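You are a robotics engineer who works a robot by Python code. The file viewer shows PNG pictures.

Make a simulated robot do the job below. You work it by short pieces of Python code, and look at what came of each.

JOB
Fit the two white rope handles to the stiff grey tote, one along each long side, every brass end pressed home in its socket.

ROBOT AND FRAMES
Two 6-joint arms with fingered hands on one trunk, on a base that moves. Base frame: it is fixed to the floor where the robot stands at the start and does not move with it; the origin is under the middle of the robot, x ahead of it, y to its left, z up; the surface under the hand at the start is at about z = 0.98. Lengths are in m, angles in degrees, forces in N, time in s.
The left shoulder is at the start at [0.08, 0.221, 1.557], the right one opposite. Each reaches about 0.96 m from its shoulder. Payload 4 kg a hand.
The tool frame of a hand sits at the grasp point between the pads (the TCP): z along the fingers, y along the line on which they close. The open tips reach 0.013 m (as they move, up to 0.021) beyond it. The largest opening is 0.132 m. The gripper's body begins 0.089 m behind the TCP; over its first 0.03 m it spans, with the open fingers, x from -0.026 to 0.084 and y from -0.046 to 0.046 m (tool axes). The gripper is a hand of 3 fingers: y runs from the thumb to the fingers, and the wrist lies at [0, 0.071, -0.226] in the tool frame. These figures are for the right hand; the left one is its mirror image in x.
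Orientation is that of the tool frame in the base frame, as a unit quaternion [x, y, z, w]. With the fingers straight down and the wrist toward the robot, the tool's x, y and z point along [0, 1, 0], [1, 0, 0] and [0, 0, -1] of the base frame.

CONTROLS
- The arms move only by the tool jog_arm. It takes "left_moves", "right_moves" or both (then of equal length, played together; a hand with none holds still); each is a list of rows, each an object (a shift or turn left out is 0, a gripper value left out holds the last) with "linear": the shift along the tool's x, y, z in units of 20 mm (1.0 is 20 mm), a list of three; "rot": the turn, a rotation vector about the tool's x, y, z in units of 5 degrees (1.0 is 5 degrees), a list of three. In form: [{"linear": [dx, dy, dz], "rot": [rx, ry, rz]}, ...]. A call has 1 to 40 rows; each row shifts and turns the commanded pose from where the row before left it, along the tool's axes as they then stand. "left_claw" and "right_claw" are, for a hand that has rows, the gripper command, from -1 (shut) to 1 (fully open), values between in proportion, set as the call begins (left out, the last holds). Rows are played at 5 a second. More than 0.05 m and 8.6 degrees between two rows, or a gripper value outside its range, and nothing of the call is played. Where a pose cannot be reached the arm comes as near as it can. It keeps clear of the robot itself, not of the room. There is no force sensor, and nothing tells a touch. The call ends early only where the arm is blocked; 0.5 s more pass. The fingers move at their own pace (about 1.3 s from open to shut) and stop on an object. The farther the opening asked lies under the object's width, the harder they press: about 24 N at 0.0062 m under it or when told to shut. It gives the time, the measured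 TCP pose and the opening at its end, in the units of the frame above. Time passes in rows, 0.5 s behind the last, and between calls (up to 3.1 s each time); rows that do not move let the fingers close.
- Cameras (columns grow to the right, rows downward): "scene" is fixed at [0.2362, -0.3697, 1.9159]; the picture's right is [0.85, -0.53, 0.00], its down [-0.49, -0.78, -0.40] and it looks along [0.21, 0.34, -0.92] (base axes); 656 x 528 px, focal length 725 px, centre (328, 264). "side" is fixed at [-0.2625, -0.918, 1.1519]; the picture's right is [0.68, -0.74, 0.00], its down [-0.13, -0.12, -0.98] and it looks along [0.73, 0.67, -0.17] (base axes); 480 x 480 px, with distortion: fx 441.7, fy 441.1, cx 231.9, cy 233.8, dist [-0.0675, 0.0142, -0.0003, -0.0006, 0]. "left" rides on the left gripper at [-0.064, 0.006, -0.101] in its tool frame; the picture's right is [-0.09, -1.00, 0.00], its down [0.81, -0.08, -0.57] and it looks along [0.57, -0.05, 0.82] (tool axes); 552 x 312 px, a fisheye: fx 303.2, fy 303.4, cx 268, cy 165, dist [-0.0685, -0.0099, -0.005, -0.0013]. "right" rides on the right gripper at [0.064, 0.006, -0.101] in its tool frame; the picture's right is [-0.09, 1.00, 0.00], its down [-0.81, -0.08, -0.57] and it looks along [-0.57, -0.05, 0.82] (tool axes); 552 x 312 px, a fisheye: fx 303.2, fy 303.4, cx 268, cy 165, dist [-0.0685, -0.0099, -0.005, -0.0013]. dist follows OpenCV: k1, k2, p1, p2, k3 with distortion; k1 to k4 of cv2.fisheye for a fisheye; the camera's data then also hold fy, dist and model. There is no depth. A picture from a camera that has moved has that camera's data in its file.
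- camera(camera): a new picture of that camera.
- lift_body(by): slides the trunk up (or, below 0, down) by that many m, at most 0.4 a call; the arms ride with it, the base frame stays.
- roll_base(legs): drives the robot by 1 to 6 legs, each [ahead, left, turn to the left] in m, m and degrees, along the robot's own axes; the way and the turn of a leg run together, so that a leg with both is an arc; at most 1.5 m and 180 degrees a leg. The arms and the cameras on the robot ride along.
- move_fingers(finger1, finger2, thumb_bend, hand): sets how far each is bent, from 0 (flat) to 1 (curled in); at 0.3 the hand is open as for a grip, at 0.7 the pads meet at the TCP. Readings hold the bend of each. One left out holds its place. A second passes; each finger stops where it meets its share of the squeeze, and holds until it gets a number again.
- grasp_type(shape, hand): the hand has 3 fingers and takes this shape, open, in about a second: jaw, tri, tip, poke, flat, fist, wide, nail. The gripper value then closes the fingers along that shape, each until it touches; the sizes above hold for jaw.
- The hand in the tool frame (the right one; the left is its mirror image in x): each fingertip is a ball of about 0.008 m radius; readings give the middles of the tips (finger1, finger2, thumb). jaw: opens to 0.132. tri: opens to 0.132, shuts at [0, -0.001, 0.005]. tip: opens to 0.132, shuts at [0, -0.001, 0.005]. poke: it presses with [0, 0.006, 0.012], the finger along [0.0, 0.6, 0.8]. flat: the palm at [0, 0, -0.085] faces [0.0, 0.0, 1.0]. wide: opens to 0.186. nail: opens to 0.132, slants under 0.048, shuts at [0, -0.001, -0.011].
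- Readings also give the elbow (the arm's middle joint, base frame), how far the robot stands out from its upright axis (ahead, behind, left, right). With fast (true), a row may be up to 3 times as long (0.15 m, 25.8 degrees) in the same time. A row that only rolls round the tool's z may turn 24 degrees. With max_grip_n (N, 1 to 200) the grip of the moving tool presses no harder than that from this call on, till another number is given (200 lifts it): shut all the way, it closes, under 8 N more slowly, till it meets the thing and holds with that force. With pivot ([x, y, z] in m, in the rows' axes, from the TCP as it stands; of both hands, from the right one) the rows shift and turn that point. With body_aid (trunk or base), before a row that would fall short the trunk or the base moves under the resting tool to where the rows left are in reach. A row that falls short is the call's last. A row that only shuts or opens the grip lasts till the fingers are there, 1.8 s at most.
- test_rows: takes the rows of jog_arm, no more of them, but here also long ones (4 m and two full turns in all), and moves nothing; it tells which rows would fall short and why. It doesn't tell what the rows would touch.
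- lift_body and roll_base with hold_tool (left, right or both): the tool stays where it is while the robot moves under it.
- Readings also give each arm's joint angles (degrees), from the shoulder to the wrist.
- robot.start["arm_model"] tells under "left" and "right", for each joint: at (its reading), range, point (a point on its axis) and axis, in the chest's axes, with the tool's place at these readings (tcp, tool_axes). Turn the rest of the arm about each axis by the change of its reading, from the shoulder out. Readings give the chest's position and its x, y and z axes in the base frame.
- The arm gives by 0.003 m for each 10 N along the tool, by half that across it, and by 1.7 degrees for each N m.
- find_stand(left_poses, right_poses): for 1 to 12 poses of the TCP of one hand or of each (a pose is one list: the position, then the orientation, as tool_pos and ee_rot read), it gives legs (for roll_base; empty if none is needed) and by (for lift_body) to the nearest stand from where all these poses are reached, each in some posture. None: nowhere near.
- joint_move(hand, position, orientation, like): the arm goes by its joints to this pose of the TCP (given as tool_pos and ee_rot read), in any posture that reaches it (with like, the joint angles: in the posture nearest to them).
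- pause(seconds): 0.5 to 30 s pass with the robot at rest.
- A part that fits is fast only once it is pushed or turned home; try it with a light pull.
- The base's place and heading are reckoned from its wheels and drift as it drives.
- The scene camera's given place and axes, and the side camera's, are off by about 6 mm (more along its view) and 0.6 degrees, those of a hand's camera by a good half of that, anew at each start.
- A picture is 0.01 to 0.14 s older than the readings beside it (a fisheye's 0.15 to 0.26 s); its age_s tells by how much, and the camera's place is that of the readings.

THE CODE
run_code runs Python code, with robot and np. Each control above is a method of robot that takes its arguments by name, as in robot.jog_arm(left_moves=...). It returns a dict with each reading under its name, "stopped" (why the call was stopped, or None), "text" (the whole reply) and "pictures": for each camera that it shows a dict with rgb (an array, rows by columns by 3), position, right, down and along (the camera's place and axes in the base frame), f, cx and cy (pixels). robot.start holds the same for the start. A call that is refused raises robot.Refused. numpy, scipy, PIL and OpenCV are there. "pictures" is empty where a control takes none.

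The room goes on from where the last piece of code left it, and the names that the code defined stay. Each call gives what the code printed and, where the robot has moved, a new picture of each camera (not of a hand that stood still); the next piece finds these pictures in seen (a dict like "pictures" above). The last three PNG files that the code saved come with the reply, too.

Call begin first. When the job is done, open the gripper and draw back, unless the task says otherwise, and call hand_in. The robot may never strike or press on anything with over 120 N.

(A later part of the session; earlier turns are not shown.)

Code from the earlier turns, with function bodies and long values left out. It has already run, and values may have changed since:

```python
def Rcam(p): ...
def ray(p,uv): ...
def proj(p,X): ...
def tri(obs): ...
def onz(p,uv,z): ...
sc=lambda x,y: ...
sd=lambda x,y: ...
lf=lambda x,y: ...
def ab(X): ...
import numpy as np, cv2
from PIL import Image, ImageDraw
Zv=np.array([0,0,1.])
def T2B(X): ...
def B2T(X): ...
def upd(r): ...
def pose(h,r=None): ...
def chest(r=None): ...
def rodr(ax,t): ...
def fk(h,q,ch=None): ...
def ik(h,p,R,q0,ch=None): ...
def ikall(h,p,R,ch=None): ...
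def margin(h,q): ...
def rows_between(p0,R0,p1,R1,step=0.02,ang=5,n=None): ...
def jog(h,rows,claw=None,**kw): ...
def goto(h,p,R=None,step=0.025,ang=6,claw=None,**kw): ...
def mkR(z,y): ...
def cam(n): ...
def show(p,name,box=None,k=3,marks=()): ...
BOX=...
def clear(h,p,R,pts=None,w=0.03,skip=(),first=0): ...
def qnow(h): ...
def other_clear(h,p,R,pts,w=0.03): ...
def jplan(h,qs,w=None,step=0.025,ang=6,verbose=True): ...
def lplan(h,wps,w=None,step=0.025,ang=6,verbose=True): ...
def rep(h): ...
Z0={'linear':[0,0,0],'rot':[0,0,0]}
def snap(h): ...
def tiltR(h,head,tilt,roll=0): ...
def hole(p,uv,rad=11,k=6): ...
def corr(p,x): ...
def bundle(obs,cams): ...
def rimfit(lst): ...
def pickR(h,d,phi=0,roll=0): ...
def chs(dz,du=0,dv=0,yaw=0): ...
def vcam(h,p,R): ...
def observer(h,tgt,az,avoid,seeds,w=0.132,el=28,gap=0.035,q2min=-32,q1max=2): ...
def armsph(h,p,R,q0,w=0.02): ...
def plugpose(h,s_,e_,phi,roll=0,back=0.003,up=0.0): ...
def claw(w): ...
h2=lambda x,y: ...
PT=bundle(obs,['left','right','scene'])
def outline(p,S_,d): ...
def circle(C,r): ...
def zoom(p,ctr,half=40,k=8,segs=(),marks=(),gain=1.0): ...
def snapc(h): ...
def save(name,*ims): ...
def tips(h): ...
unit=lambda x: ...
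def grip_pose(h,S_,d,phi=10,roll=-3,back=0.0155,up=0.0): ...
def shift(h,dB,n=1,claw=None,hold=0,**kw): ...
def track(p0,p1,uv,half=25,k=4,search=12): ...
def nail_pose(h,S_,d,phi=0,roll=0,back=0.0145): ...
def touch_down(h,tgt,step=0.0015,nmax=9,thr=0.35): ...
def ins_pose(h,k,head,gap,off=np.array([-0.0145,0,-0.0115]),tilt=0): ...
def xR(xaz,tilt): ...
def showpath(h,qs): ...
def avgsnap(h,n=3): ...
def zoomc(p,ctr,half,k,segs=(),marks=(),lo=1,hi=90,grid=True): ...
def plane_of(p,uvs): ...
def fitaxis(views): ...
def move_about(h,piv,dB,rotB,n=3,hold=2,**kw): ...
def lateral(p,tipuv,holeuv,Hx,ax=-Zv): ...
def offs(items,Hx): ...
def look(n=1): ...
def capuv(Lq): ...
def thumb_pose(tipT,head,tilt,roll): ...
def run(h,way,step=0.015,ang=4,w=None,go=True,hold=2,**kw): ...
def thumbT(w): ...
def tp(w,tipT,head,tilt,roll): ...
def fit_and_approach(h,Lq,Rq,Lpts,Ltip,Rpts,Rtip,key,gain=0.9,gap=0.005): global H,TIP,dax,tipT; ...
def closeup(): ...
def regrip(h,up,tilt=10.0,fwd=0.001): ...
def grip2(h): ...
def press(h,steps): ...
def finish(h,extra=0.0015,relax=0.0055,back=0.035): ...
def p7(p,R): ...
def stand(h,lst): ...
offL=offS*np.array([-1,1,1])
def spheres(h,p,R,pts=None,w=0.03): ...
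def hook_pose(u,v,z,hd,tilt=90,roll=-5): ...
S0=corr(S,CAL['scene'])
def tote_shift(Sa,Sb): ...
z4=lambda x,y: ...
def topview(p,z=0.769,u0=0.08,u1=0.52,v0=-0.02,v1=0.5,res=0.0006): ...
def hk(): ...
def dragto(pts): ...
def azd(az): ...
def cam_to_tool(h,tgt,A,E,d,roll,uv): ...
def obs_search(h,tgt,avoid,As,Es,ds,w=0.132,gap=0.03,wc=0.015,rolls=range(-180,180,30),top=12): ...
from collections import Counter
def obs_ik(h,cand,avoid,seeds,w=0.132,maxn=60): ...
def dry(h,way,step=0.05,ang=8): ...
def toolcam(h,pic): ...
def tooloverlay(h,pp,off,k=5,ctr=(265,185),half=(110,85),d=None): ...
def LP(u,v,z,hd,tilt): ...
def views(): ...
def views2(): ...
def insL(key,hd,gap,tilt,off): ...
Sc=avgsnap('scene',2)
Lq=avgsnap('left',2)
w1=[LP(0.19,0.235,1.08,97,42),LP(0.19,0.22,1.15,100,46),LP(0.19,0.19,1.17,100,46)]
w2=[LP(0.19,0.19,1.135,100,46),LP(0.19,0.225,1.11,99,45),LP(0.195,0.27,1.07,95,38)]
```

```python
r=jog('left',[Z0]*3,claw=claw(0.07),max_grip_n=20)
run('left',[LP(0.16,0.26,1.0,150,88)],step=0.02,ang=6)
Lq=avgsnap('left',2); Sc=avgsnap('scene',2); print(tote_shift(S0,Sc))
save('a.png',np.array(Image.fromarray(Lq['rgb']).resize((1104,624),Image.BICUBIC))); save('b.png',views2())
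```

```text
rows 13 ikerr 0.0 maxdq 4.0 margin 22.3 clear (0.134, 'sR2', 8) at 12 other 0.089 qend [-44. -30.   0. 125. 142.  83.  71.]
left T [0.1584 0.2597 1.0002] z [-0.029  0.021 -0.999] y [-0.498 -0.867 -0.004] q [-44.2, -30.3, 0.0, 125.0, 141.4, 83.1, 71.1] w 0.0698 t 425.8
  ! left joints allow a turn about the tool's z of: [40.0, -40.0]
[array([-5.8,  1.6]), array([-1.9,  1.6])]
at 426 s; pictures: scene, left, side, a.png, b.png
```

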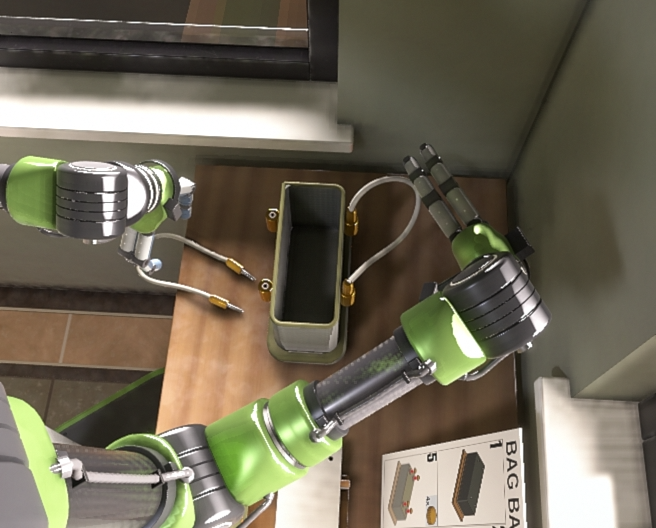

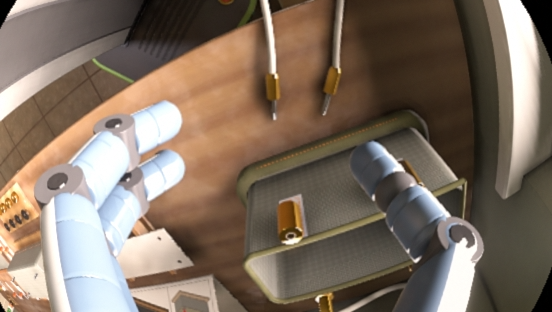

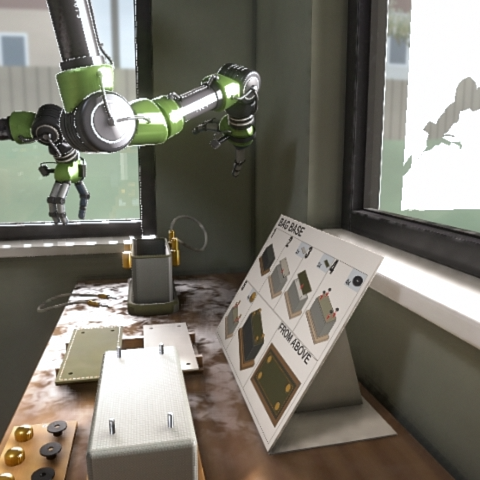

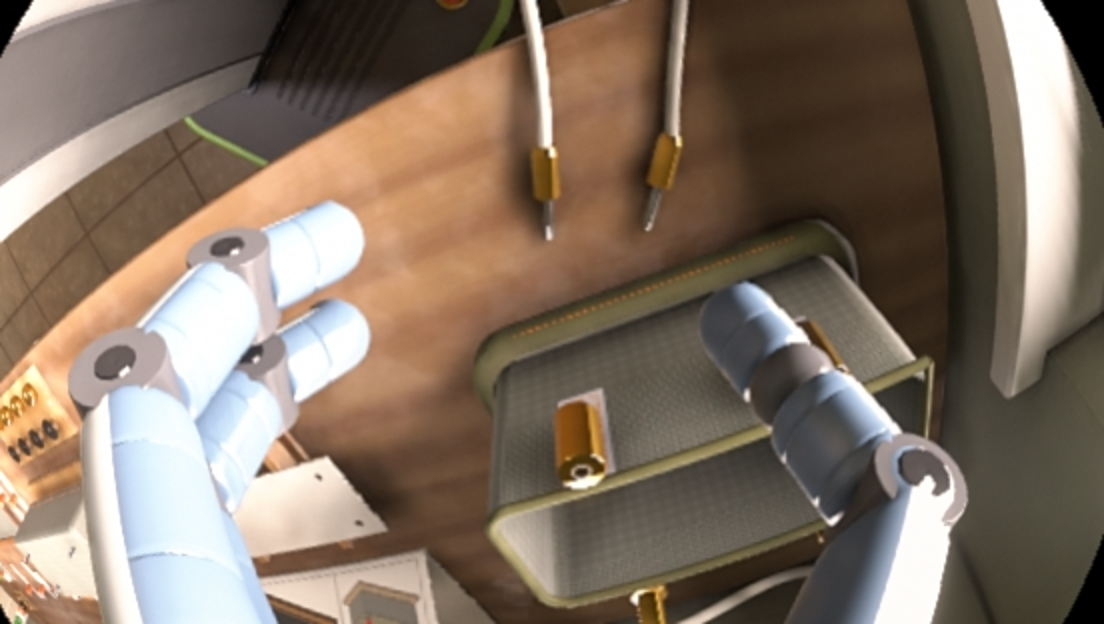

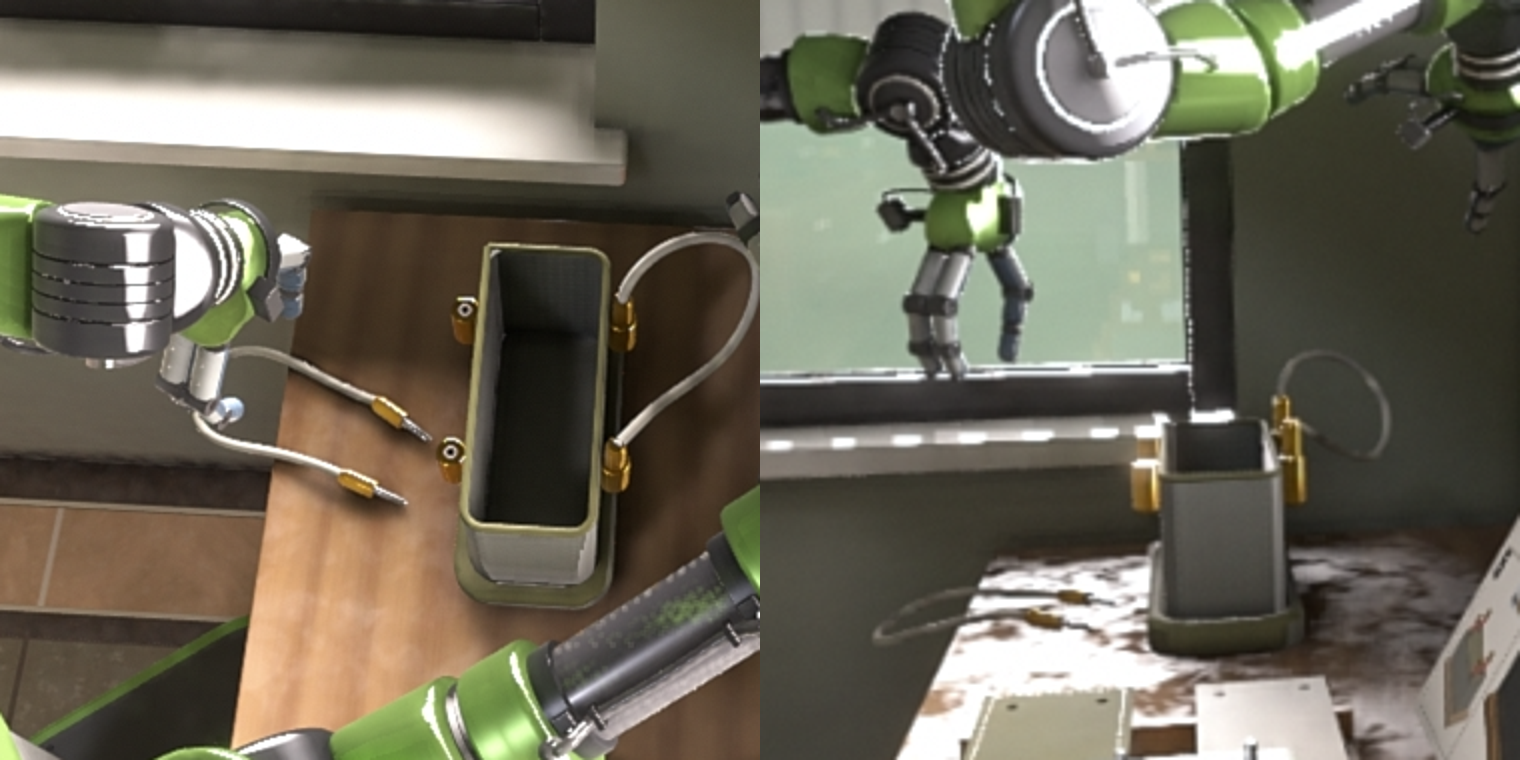

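```python
f=lambda x,y:(x/2-0.25,y/2-0.25)
for nm_,pts_ in (('near',[(544,150),(546,198),(549,237)]),('far',[(670,138),(659,186),(648,228)])):
    X=[B2T(onz(Lq,f(*q),0.769)) for q in pts_]; print(nm_,np.round(X,4).tolist(),np.degrees(np.arctan2(*(X[2]-X[0])[1::-1]))%360)
SgF=onz(Lq,f(659,186),0.769); dF=unit(onz(Lq,f(648,228),0.769)-onz(Lq,f(670,138),0.769))
pP,RP=nail_pose('left',SgF,dF); qP,e=ik('left',pP,RP,qnow('left')); print(qP.round(0),e,clear('left',pP,RP,fk('left',qP)[2],w=0.026,skip=('table',)))
path=[(pP,RP),(pP+T2B([-0.01,-0.005,0.08]),RP),LP(0.205,0.30,0.93,115,60),LP(0.235,0.32,0.975,85,25),insL('R2',60,0.045,0,offL),insL('R2',60,0.014,0,offL),insL('R2',60,0.0,10,offL*[1.3,1,1])]
av=[]; q=qP
for p_,R_ in path:
    q,e=ik('left',p_,R_,q); av.append(spheres('left',p_,R_,fk('left',q)[2],0.02)); print(q.round(0),round(e,1),clear('left',p_,R_,fk('left',q)[2],w=0.014,skip=('table','sR2')))
cand=obs_search('right',PT['R2']+[0,0,0.01],av,(138,146,154),(22,28,34),(0.18,0.2,0.22),gap=0.02,wc=0.012)
print(len(cand),sorted(Counter([(c[0],c[1],c[2]) for c in cand]).items()))
cand.sort(key=lambda c:(c[0],c[2]))
res=obs_ik('right',cand,av,[[-15,10,0,80,23,-90,-100]],maxn=60)
```

```text
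near [[0.1906, 0.2548, 0.769], [0.2181, 0.2437, 0.769], [0.2418, 0.235, 0.769]] 338.8373910036221
far [[0.2123, 0.3244, 0.769], [0.2378, 0.3078, 0.769], [0.2608, 0.2922, 0.769]] 326.43985915173647
[-27.  -9.   0.  66. 130.  40.  85.] 1.0508415488156655e-12 (0.0215, 'tray', 10)
[-27.  -9.   0.  66. 130.  40.  85.] 0.0 (0.0215, 'tray', 10)
[-28. -18.   0.  89. 140.  51.  71.] 0.0 (0.0442, 'tote', 10)
[-47. -18.   0. 100. 131.  70.  41.] 0.0 (0.0563, 'tote', 10)
[-61. -19.   0.  91. 103.  66.  28.] 0.0 (0.0696, 'tote', 9)
[-45. -15.   0.  68.  45.  47.  56.] 0.0 (0.0359, 'sR1', 12)
[-45. -10.   0.  57.  41.  52.  62.] 0.0 (0.009, 'sR1', 12)
[-43. -14.   0.  66.  48.  40.  60.] 0.0 (0.0069, 'tote', 9)
71 [((0.2, 138, 22), 1), ((0.2, 138, 34), 2), ((0.2, 146, 22), 1), ((0.2, 146, 28), 2), ((0.2, 146, 34), 4), ((0.2, 154, 22), 1), ((0.2, 154, 28), 3), ((0.2, 154, 34), 7), ((0.22, 138, 22), 3), ((0.22, 138, 28), 4), ((0.22, 138, 34), 7), ((0.22, 146, 22), 3), ((0.22, 146, 28), 6), ((0.22, 146, 34), 9), ((0.22, 154, 22), 3), ((0.22, 154, 28), 5), ((0.22, 154, 34), 10)]
(0.22, 138, 34, 120, (268, 50)) tcp [0.333 0.27  1.   ] z [-0.42  0.63 -0.65] [ -8.  -6.   0.  84. -88.  68. -85.] mg 47 other 0.030 (0.0206, 'tote', 0)
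(0.22, 146, 34, 120, (268, 50)) tcp [0.343 0.275 1.   ] z [-0.5   0.57 -0.65] [ -7.   0.   0.  78. -90.  77. -85.] mg 38 other 0.039 (0.0206, 'tote', 0)
at 426 s; pictures: none, as the robot has not moved
```

```python
HD=48
path=[(pP,RP),(pP+T2B([-0.01,-0.005,0.08]),RP),LP(0.20,0.30,0.93,115,60),LP(0.23,0.32,0.975,80,25),insL('R2',HD,0.045,0,offL),insL('R2',HD,0.014,0,offL),insL('R2',HD,0.0,10,offL*[1.3,1,1])]
av=[]; q=qP
for p_,R_ in path:
    q,e=ik('left',p_,R_,q); av.append(spheres('left',p_,R_,fk('left',q)[2],0.02))
print(q.round(0))
cand=obs_search('right',PT['R2']+[0,0,0.01],av,(135,143,151),(20,26),(0.21,0.225,0.24),gap=0.018,wc=0.012,rolls=range(-180,180,15))
print(len(cand),sorted(Counter([(c[0],c[1],c[2]) for c in cand]).items()))
cand.sort(key=lambda c:(c[0],c[2]))
res=obs_ik('right',cand,av,[[-7,0,0,78,90,-77,95],[-15,10,0,80,23,-90,-100]],maxn=70)
```

```text
8  0.35 -0.8 ] [-15.  -4.   0.  89.  58. -55. 145.] mg 27 other 0.028 (0.021, 'tote', 0)
(0.21, 135, 26, 150, (268, 110)) tcp [0.348 0.286 0.974] z [-0.34  0.58 -0.74] [-16.  -8.   0.  89.  74. -39. 130.] mg 42 other 0.018 (0.0121, 'tote', 0)
(0.21, 135, 26, 165, (190, 50)) tcp [0.329 0.269 0.998] z [-0.68  0.37 -0.63] [-11.  -1.   0.  86.  63. -62. 158.] mg 14 other 0.024 (0.0365, 'plugW2', 9)
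(0.21, 135, 26, 165, (190, 110)) tcp [0.333 0.267 0.976] z [-0.58  0.28 -0.77] [-16.  -1.   0.  88.  48. -59. 165.] mg 7 other 0.032 (0.0269, 'plugW2', 10)
(0.21, 135, 26, 165, (190, 170)) tcp [0.34  0.26  0.955] z [-0.47  0.16 -0.87] [-20.  -0.   0.  89.  34. -58. 172.] mg 0 other 0.038 (0.0234, 'tote', 8)
(0.21, 143, 26, -180, (190, 50)) tcp [0.343 0.284 1.004] z [-0.78  0.25 -0.58] [-12.   8.   0.  76.  57. -69. 171.] mg 1 other 0.031 (0.0131, 'plugW2', 10)
(0.21, 143, 26, 135, (190, 50)) tcp [0.337 0.256 0.98 ] z [-0.61  0.37 -0.7 ] [ -8.   2.   0.  77.  78. -75. 116.] mg 40 other 0.029 (0.0143, 'tote', 0)
(0.21, 143, 26, 135, (268, 50)) tcp [0.343 0.28  0.991] z [-0.55  0.6  -0.58] [ -8.  -1.   0.  76.  93. -68. 106.] mg 47 other 0.032 (0.015, 'tote', 0)
(0.21, 143, 26, 150, (190, 50)) tcp [0.337 0.264 0.99 ] z [-0.66  0.32 -0.68] [ -9.   3.   0.  79.  72. -71. 135.] mg 37 other 0.035 (0.0367, 'tote', 0)
(0.21, 143, 26, 150, (190, 110)) tcp [0.345 0.268 0.968] z [-0.53  0.28 -0.8 ] [-13.   1.   0.  83.  61. -63. 139.] mg 33 other 0.031 (0.021, 'tote', 0)
(0.21, 143, 26, 150, (268, 50)) tcp [0.346 0.288 0.996] z [-0.57  0.55 -0.61] [-10.  -1.   0.  80.  84. -59. 126.] mg 46 other 0.024 (0.0315, 'tote', 0)
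(0.21, 143, 26, 150, (268, 110)) tcp [0.356 0.294 0.974] z [-0.41  0.53 -0.74] [-14.  -3.   0.  84.  75. -49. 126.] mg 46 other 0.023 (0.0121, 'tote', 0)
(0.21, 143, 26, 165, (190, 50)) tcp [0.339 0.273 0.998] z [-0.72  0.27 -0.63] [-11.   5.   0.  79.  64. -69. 153.] mg 19 other 0.039 (0.0299, 'plugW2', 10)
(0.21, 143, 26, 165, (190, 110)) tcp [0.343 0.272 0.976] z [-0.61  0.2  -0.77] [-15.   4.   0.  82.  51. -65. 158.] mg 14 other 0.038 (0.0168, 'plugW2', 10)
(0.21, 143, 26, 165, (190, 170)) tcp [0.351 0.267 0.955] z [-0.49  0.09 -0.87] [-19.   4.   0.  83.  38. -63. 163.] mg 9 other 0.043 (0.0124, 'plugW2', 10)
(0.21, 151, 26, 135, (190, 50)) tcp [0.349 0.263 0.98 ] z [-0.65  0.29 -0.7 ] [ -8.   9.   0.  69.  77. -82. 113.] mg 33 other 0.032 (0.0143, 'tote', 0)
(0.21, 151, 26, 135, (268, 50)) tcp [0.351 0.287 0.991] z [-0.63  0.52 -0.58] [ -7.   6.   0.  68.  91. -76. 105.] mg 39 other 0.034 (0.015, 'tote', 0)
(0.21, 151, 26, 150, (190, 50)) tcp [0.347 0.27  0.99 ] z [-0.7   0.22 -0.68] [ -9.   9.   0.  71.  72. -78. 131.] mg 37 other 0.037 (0.0367, 'tote', 0)
(0.21, 151, 26, 150, (190, 110)) tcp [0.355 0.275 0.968] z [-0.56  0.21 -0.8 ] [-13.   7.   0.  77.  62. -70. 133.] mg 39 other 0.033 (0.021, 'tote', 0)
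(0.21, 151, 26, 150, (268, 50)) tcp [0.353 0.296 0.996] z [-0.64  0.47 -0.61] [ -9.   5.   0.  73.  83. -67. 124.] mg 48 other 0.026 (0.0315, 'tote', 0)
(0.21, 151, 26, 150, (268, 110)) tcp [0.362 0.302 0.974] z [-0.48  0.47 -0.74] [-12.   2.   0.  78.  76. -58. 123.] mg 49 other 0.023 (0.0121, 'tote', 0)
(0.21, 151, 26, 165, (190, 50)) tcp [0.348 0.28  0.998] z [-0.75  0.17 -0.63] [-11.  12.   0.  71.  65. -75. 148.] mg 24 other 0.043 (0.0257, 'plugW2', 10)
(0.21, 151, 26, 165, (268, 50)) tcp [0.357 0.305 0.998] z [-0.66  0.41 -0.63] [-11.   6.   0.  76.  72. -62. 144.] mg 28 other 0.021 (0.0218, 'plugW2', 9)
(0.225, 135, 20, -180, (190, 50)) tcp [0.35  0.262 1.001] z [-0.78  0.39 -0.49] [ -7.   4.   0.  78.  63. -66. 170.] mg 2 other 0.037 (0.0142, 'plugW2', 9)
(0.225, 135, 20, 120, (350, 50)) tcp [0.352 0.264 1.006] z [-0.42  0.88 -0.22] [ -4.  -1.   0.  59. 125. -82.  75.] mg 33 other 0.019 (0.013, 'tote', 0)
(0.225, 135, 20, 120, (350, 50)) tcp [0.352 0.264 1.006] z [-0.42  0.88 -0.22] [  -4.   -1.    0.   59.  -55.   82. -105.] mg 33 other 0.019 (0.013, 'tote', 0)
(0.225, 135, 20, 150, (190, 50)) tcp [0.34  0.245 0.986] z [-0.66  0.45 -0.6 ] [ -5.  -2.   0.  80.  79. -68. 133.] mg 39 other 0.039 (0.0299, 'tote', 0)
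(0.225, 135, 20, 150, (190, 110)) tcp [0.347 0.249 0.965] z [-0.54  0.41 -0.74] [ -9.  -4.   0.  85.  68. -59. 137.] mg 35 other 0.035 (0.0136, 'tote', 0)
(0.225, 135, 20, 150, (268, 50)) tcp [0.353 0.267 0.993] z [-0.53  0.67 -0.53] [ -6.  -5.   0.  81.  92. -56. 123.] mg 49 other 0.034 (0.027, 'tote', 0)
(0.225, 135, 20, 165, (190, 50)) tcp [0.344 0.253 0.995] z [-0.72  0.42 -0.55] [ -6.   1.   0.  80.  71. -66. 152.] mg 20 other 0.044 (0.0289, 'plugW2', 9)
(0.225, 135, 20, 165, (190, 110)) tcp [0.347 0.253 0.972] z [-0.63  0.34 -0.7 ] [-10.  -0.   0.  84.  58. -61. 157.] mg 15 other 0.042 (0.0249, 'plugW2', 9)
(0.225, 135, 20, 165, (190, 170)) tcp [0.352 0.248 0.951] z [-0.53  0.22 -0.82] [-14.  -0.   0.  86.  43. -59. 164.] mg 8 other 0.046 (0.0129, 'plugW1', 9)
(0.225, 143, 20, 120, (350, 50)) tcp [0.362 0.273 1.006] z [-0.54  0.81 -0.22] [ -2.   7.   0.  50. 120. -90.  77.] mg 25 other 0.019 (0.013, 'tote', 0)
(0.225, 143, 20, 120, (350, 50)) tcp [0.362 0.273 1.006] z [-0.54  0.81 -0.22] [  -2.    7.    0.   50.  -60.   90. -103.] mg 25 other 0.019 (0.013, 'tote', 0)
(0.225, 143, 20, 150, (190, 50)) tcp [0.353 0.252 0.986] z [-0.72  0.36 -0.6 ] [ -5.   5.   0.  72.  78. -76. 130.] mg 39 other 0.043 (0.0298, 'plugW1', 14)
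(0.225, 143, 20, 150, (190, 110)) tcp [0.359 0.256 0.965] z [-0.59  0.33 -0.74] [ -8.   3.   0.  78.  68. -67. 133.] mg 39 other 0.041 (0.0136, 'tote', 0)
(0.225, 143, 20, 150, (268, 50)) tcp [0.363 0.275 0.993] z [-0.62  0.59 -0.53] [ -5.   1.   0.  73.  90. -65. 122.] mg 50 other 0.040 (0.027, 'tote', 0)
(0.225, 143, 20, 165, (190, 50)) tcp [0.356 0.26  0.995] z [-0.77  0.31 -0.55] [ -6.   7.   0.  72.  71. -73. 148.] mg 24 other 0.051 (0.0184, 'plugW2', 9)
(0.225, 143, 20, 165, (190, 110)) tcp [0.359 0.26  0.972] z [-0.67  0.25 -0.7 ] [ -9.   6.   0.  77.  59. -68. 151.] mg 21 other 0.047 (0.0138, 'plugW2', 9)
(0.225, 151, 20, 135, (350, 50)) tcp [0.377 0.294 1.009] z [-0.62  0.73 -0.3 ] [ -3.   9.   0.  53. 113. -80.  94.] mg 35 other 0.018 (0.0145, 'plugW1', 2)
(0.225, 151, 20, 135, (350, 50)) tcp [0.377 0.294 1.009] z [-0.62  0.73 -0.3 ] [ -3.   9.   0.  53. -67.  80. -86.] mg 35 other 0.018 (0.0145, 'plugW1', 2)
(0.225, 151, 20, 150, (190, 50)) tcp [0.366 0.26  0.986] z [-0.76  0.25 -0.6 ] [ -5.  13.   0.  62.  77. -82. 126.] mg 33 other 0.047 (0.0262, 'plugW1', 1)
(0.225, 151, 20, 150, (190, 110)) tcp [0.371 0.266 0.965] z [-0.63  0.25 -0.74] [ -8.   9.   0.  70.  68. -74. 128.] mg 41 other 0.046 (0.0136, 'tote', 0)
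(0.225, 151, 20, 150, (268, 50)) tcp [0.372 0.285 0.993] z [-0.69  0.49 -0.53] [ -5.   9.   0.  64.  89. -72. 120.] mg 43 other 0.040 (0.0237, 'plugW1', 2)
(0.225, 151, 20, 165, (190, 50)) tcp [0.367 0.269 0.995] z [-0.81  0.2  -0.55] [ -7.  15.   0.  62.  71. -79. 143.] mg 29 other 0.056 (0.0129, 'plugW2', 9)
(0.225, 135, 26, -165, (190, 110)) tcp [0.347 0.269 0.994] z [-0.76  0.2  -0.62] [ -14.    8.    0.   81.   37.  -72. -165.] mg 7 other 0.028 (0.0141, 'plugW2', 9)
(0.225, 135, 26, 105, (350, 50)) tcp [0.339 0.261 1.01 ] z [-0.46  0.86 -0.24] [ -3.   1.   0.  58. 119. -92.  65.] mg 23 other 0.019 (0.0149, 'tote', 0)
(0.225, 135, 26, 105, (350, 50)) tcp [0.339 0.261 1.01 ] z [-0.46  0.86 -0.24] [  -3.    1.    0.   58.  -61.   92. -115.] mg 23 other 0.019 (0.0149, 'tote', 0)
(0.225, 135, 26, 135, (190, 50)) tcp [0.334 0.242 0.986] z [-0.55  0.46 -0.7 ] [ -7.  -4.   0.  85.  79. -69. 120.] mg 46 other 0.035 (0.0209, 'tote', 0)
(0.225, 135, 26, 135, (268, 50)) tcp [0.343 0.265 0.998] z [-0.46  0.67 -0.58] [ -7.  -7.   0.  84.  95. -61. 107.] mg 54 other 0.040 (0.0216, 'tote', 0)
(0.225, 135, 26, 135, (268, 50)) tcp [0.343 0.265 0.998] z [-0.46  0.67 -0.58] [ -7.  -7.   0.  83. -85.  61. -73.] mg 54 other 0.040 (0.0216, 'tote', 0)
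(0.225, 135, 26, 150, (190, 50)) tcp [0.335 0.25  0.996] z [-0.61  0.41 -0.68] [ -8.  -3.   0.  87.  71. -65. 139.] mg 33 other 0.040 (0.0433, 'tote', 0)
at 426 s; pictures: none, as the robot has not moved
```

```python
pO,RO=cam_to_tool('right',PT['R2']+[0,0,0.01],143,26,0.21,150,(205,60))
qO,e=ik('right',pO,RO,[-9,3,0,79,72,-71,135]); qOup=ik('right',pO+T2B([0.06,-0.04,0.10]),RO,qO)[0]
print(qO.round(0),qOup.round(0),B2T(pO))
C,r1=spheres('right',pO,RO,fk('right',qO)[2],0.132); print([round((np.linalg.norm(C[:,None]-D[None],axis=2)-r1[:,None]-r2[None]).min(),3) for D,r2 in av])
rows=jplan('right',[qOup,qO],ang=7.5); t=robot.test_rows(right_moves=rows[:40])['text'].split('\n')[0]; print(t)
if t.startswith('every'):
    rows=jplan('right',[qOup],ang=7.5); jog('right',rows); rep('right')
    run('right',[(pO,RO)],step=0.02,hold=3)
    Rq=avgsnap('right',3); save('a.png',zoomc(Rq,(215,85),(100,80),5,[circle(PT['R2'],0.0033)]+outline(Rq,PT['R2']+[0,0,0.034],-Zv),hi=97)[0])
```

```text
[-10.   2.   0.  80.  72. -67. 134.] [ -0.   4.   0.  95.  69. -82. 147.] [0.3394 0.27   0.9865]
[np.float64(0.069), np.float64(0.098), np.float64(0.071), np.float64(0.057), np.float64(0.039), np.float64(0.054), np.float64(0.052)]
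rows 41 min clear (0.0323, 'tote', 0) at 41 start (0.1239, 'wallU', 16) end (0.0323, 'tote', 0) other 0.15
TCP path [[0.533, 0.237, 1.169], [0.574, 0.266, 1.191], [0.607, 0.257, 1.161], [0.584, 0.237, 1.098], [0.499, 0.225, 1.058], [0.399, 0.23, 1.087]]
every row is in reach
rows 35 min clear (0.043, 'wallU', 4) at 16 start (0.1239, 'wallU', 16) end (0.1011, 'plugW2', 8) other 0.185
TCP path [[0.533, 0.237, 1.169], [0.567, 0.265, 1.191], [0.602, 0.262, 1.175], [0.603, 0.245, 1.126], [0.554, 0.23, 1.074], [0.469, 0.225, 1.059]]
right T [0.4009 0.2295 1.0844] z [-0.627  0.363 -0.69 ] y [-0.209 -0.931 -0.299] q [0.1, 3.6, 0.0, 94.9, 68.7, -82.0, 146.4] w 0.1311 t 433.3
  ! right joints allow a turn about the tool's z of: [20.0, -60.0]
rows 7 ikerr 0.0 maxdq 2.5 margin 27.5 clear (0.0323, 'tote', 0) at 6 other 0.151 qend [-10.   2.   0.  80.  72. -67. 134.]
right T [0.3421 0.2716 0.9873] z [-0.624  0.355 -0.696] y [-0.205 -0.934 -0.292] q [-10.2, 1.8, 0.0, 81.2, 70.9, -67.1, 135.0] w 0.1311 t 435.4
  ! right joints allow a turn about the tool's z of: [20.0, -80.0]
at 435 s; pictures: scene, right, side, a.png
```

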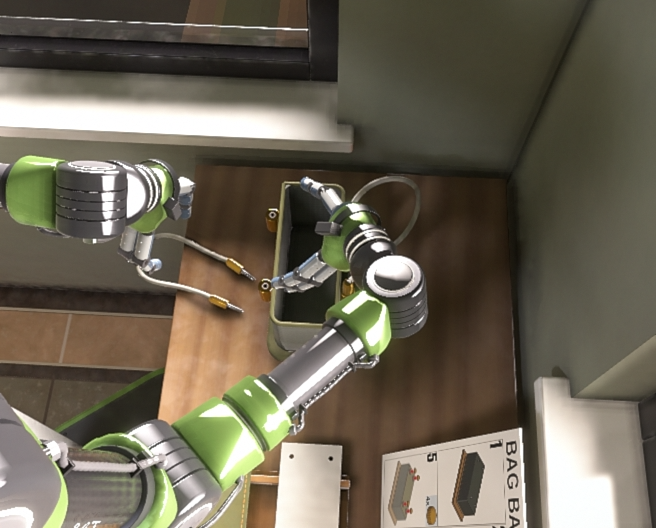

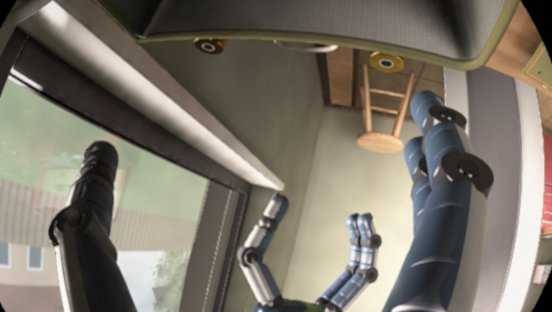

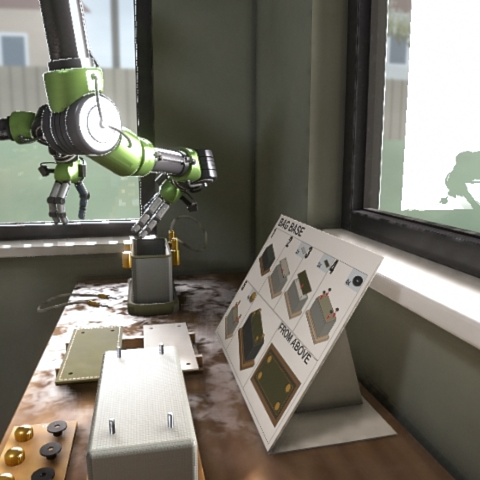

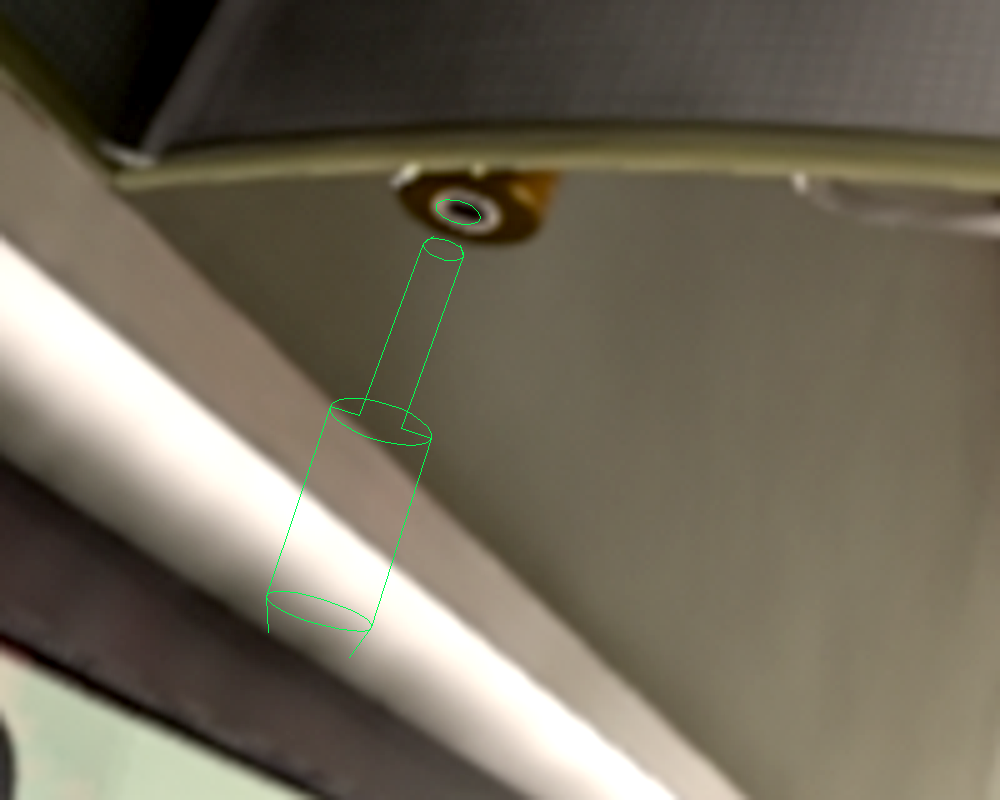

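```python
r=jog('left',[Z0]*2,claw=claw(0.026),max_grip_n=20); print(r['left_grip_width'])
run('left',[(pP+T2B([-0.02,-0.015,0.13]),RP),(pP+T2B([0,0,0.03]),RP)],step=0.02,hold=3)
Lq=avgsnap('left',2); zl=zoomc(Lq,(265,150),(110,85),5,outline(Lq,SgF,dF),hi=98); save('a.png',zl[0])
```

```text
0.0251
rows 13 ikerr 0.0 maxdq 4.9 margin 21.3 clear (0.0251, 'sR2', 12) at 12 other 0.075 qend [-27. -12.   0.  75. 135.  44.  78.]
left T [0.2268 0.3157 0.7877] z [-0.006  0.    -1.   ] y [-0.554 -0.832  0.003] q [-26.9, -12.4, 0.0, 75.3, 135.1, 44.4, 77.8] w 0.0256 t 440.3
  ! left joints allow a turn about the tool's z of: [20.0, -110.0]
at 440 s; pictures: scene, left, side, a.png
```

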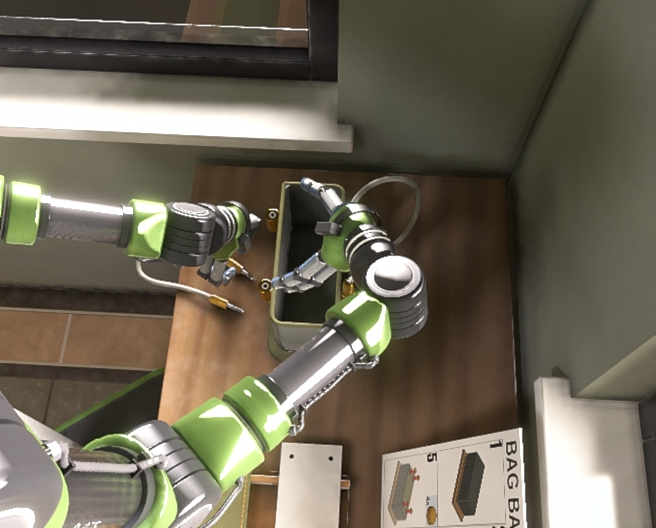

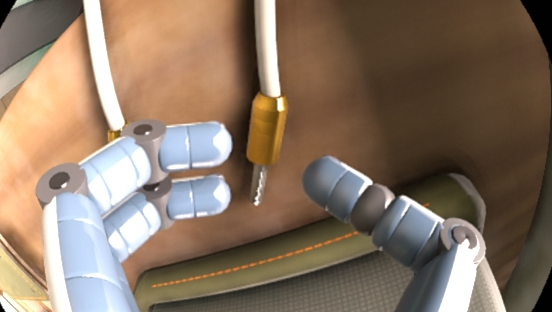

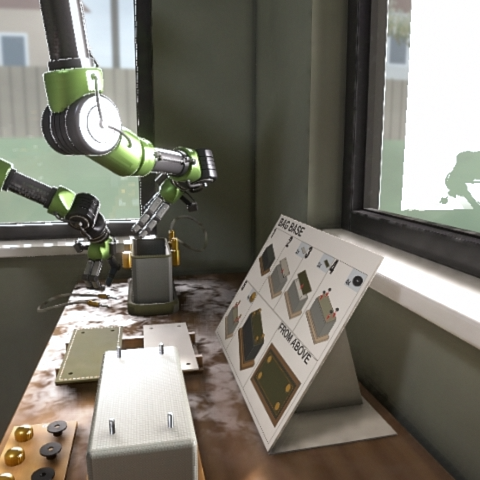

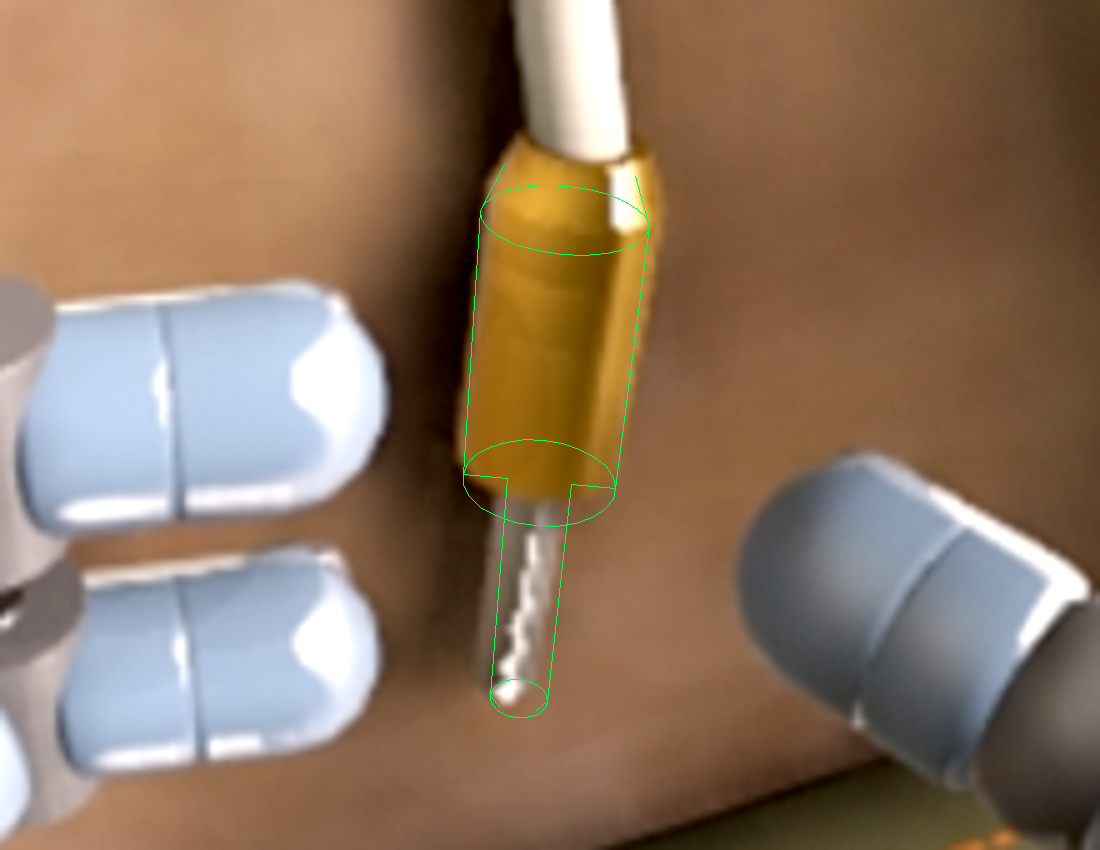

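```python
dF=azd(324); SgF=SgF+T2B([-0.59,-0.81,0])*0.0002
pP,RP=nail_pose('left',SgF,dF)
run('left',[(pP+T2B([0,0,0.006]),RP)],step=0.008,hold=3)
pp=avgsnap('left',2); save('a.png',tooloverlay('left',pp,[0.0145,0,-0.0055],k=5)[0])
```

```text
rows 4 ikerr 0.0 maxdq 2.2 margin 29.7 clear (0.006, 'table', 0) at 3 other 0.073 qend [-26. -10.   0.  68. 132.  39.  81.]
left T [0.2253 0.3162 0.7641] z [-0.002  0.    -1.   ] y [-0.588 -0.809  0.001] q [-26.2, -10.4, 0.0, 68.4, 131.6, 38.9, 80.6] w 0.0256 t 441.8
  ! left joints allow a turn about the tool's z of: [20.0, -110.0]
at 442 s; pictures: scene, left, side, a.png
```

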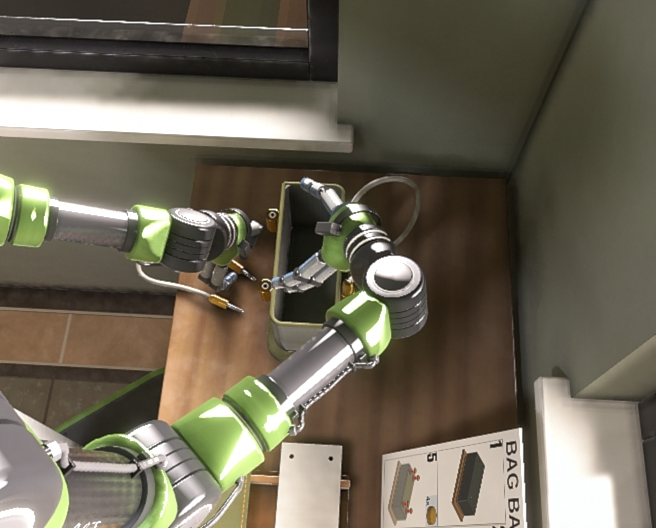

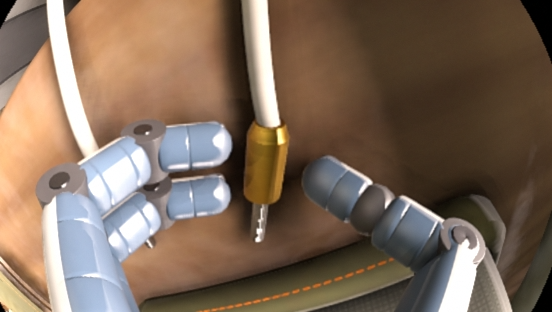

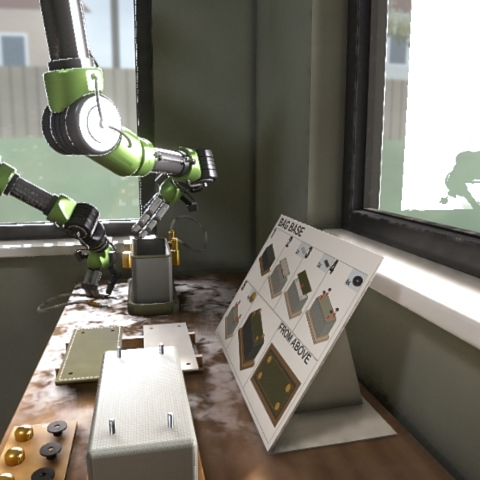

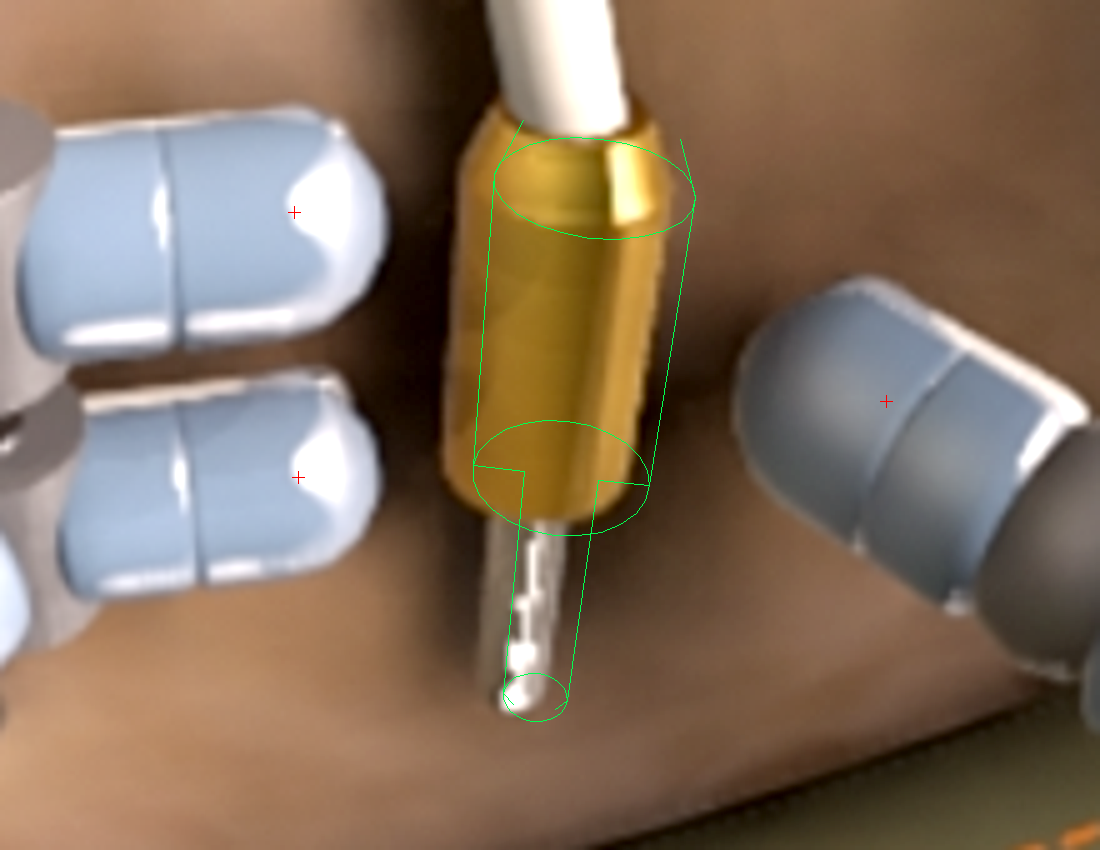

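```python
pp=touch_down('left',SgF-dF*0.012,nmax=7)
pp=avgsnap('left',2); save('a.png',tooloverlay('left',pp,[0.0145,0,-0.011],k=5)[0])
```

```text
[0.2249 0.316  0.7612] moved 1.46 [0.  3.5] 0.987 [[-0.012, 0.0206, -0.0113], [0.0115, 0.0206, -0.0115], [-0.0001, -0.0228, -0.012]] 0.0256
[0.2258 0.3158 0.7597] moved 1.57 [0.   3.75] 0.985 [[-0.012, 0.0206, -0.0113], [0.0115, 0.0206, -0.0115], [-0.0001, -0.0228, -0.012]] 0.0256
[0.2252 0.3174 0.7594] moved 1.19 [0.25 3.  ] 0.99 [[-0.012, 0.0206, -0.0113], [0.0115, 0.0206, -0.0115], [-0.0001, -0.0228, -0.012]] 0.0256
[0.2255 0.3166 0.7594] moved 0.5 [0.25 1.25] 0.996 [[-0.012, 0.0206, -0.0113], [0.0115, 0.0206, -0.0115], [-0.0001, -0.0228, -0.012]] 0.0264
[0.2248 0.316  0.7576] moved 0.7 [-1.25  1.75] 0.995 [[-0.012, 0.0206, -0.0113], [0.0115, 0.0206, -0.0115], [0.0002, -0.0222, -0.0127]] 0.0272
[0.2261 0.3176 0.7582] moved -0.67 [-0.25 -1.75] 0.995 [[-0.012, 0.0206, -0.0113], [0.0115, 0.0206, -0.0115], [-0.0002, -0.021, -0.0119]] 0.0259
[0.2261 0.3174 0.758 ] moved -0.98 [ 0.  -2.5] 0.993 [[-0.012, 0.0206, -0.0113], [0.0115, 0.0206, -0.0115], [-0.0002, -0.021, -0.0119]] 0.0262
at 447 s; pictures: scene, left, side, a.png
```

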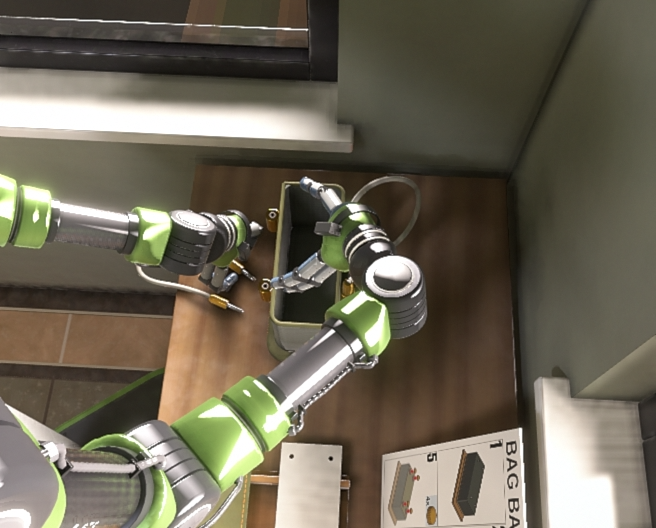

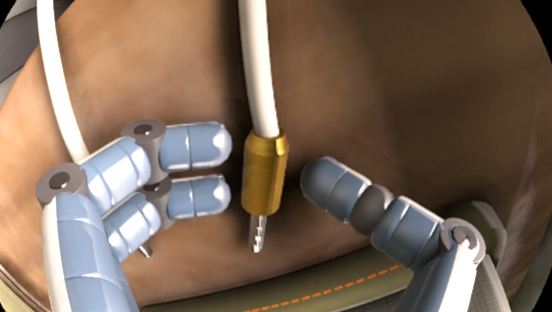

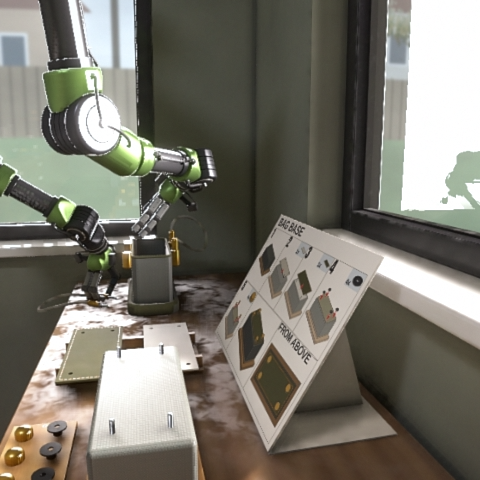

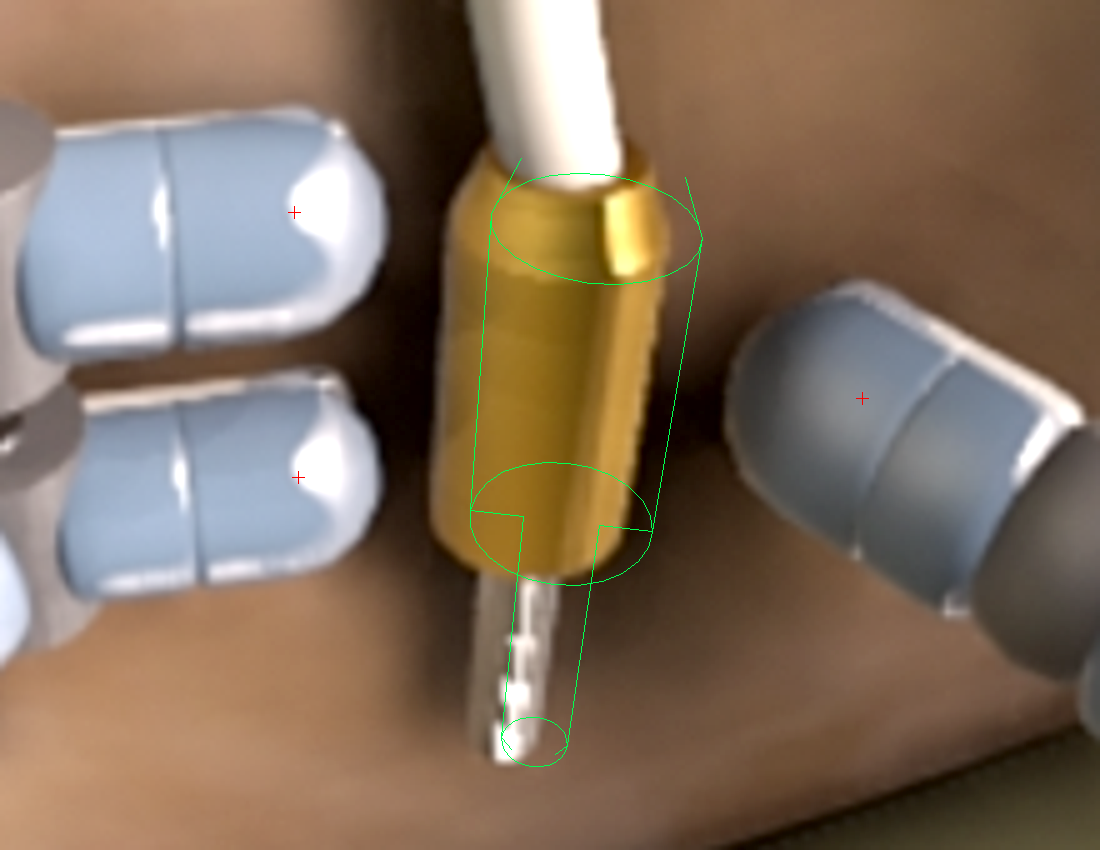

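```python
shift('left',[0,0,0.0027],2,hold=2); p0=snapc('left'); rep('left')
r=jog('left',[Z0]*5,claw=-1,max_grip_n=5); print(r['left_grip_width'],r['left_fingertips'])
pa=snapc('left'); z0=tooloverlay('left',pa,offL,k=4)
r=shift('left',[0,0,0.024],3,hold=1); print(r['left_grip_width'],r['left_fingertips']); rep('left')
pb=snapc('left'); z1=tooloverlay('left',pb,offL,k=4); save('a.png',z0[0],z1[0])
```

```text
left T [0.226  0.3167 0.7589] z [ 0.004  0.006 -1.   ] y [-0.585 -0.811 -0.007] q [-26.3, -9.9, 0.0, 66.7, 129.6, 38.2, 82.9] w 0.0258 t 448.4
  ! left joints allow a turn about the tool's z of: [20.0, -110.0]
0.0134 [[-0.0124, 0.0128, -0.0111], [0.012, 0.0139, -0.011], [-0.0002, -0.0152, -0.0131]]
0.013 [[-0.0124, 0.0128, -0.0111], [0.012, 0.0139, -0.011], [-0.0002, -0.0152, -0.0131]]
left T [0.225  0.317  0.7785] z [ 0.002  0.004 -1.   ] y [-0.59  -0.807 -0.004] q [-26.0, -12.1, 0.0, 73.0, 133.9, 40.6, 77.3] w 0.013 t 451.5
  ! left joints allow a turn about the tool's z of: [20.0, -110.0]
at 452 s; pictures: scene, left, side, a.png
```

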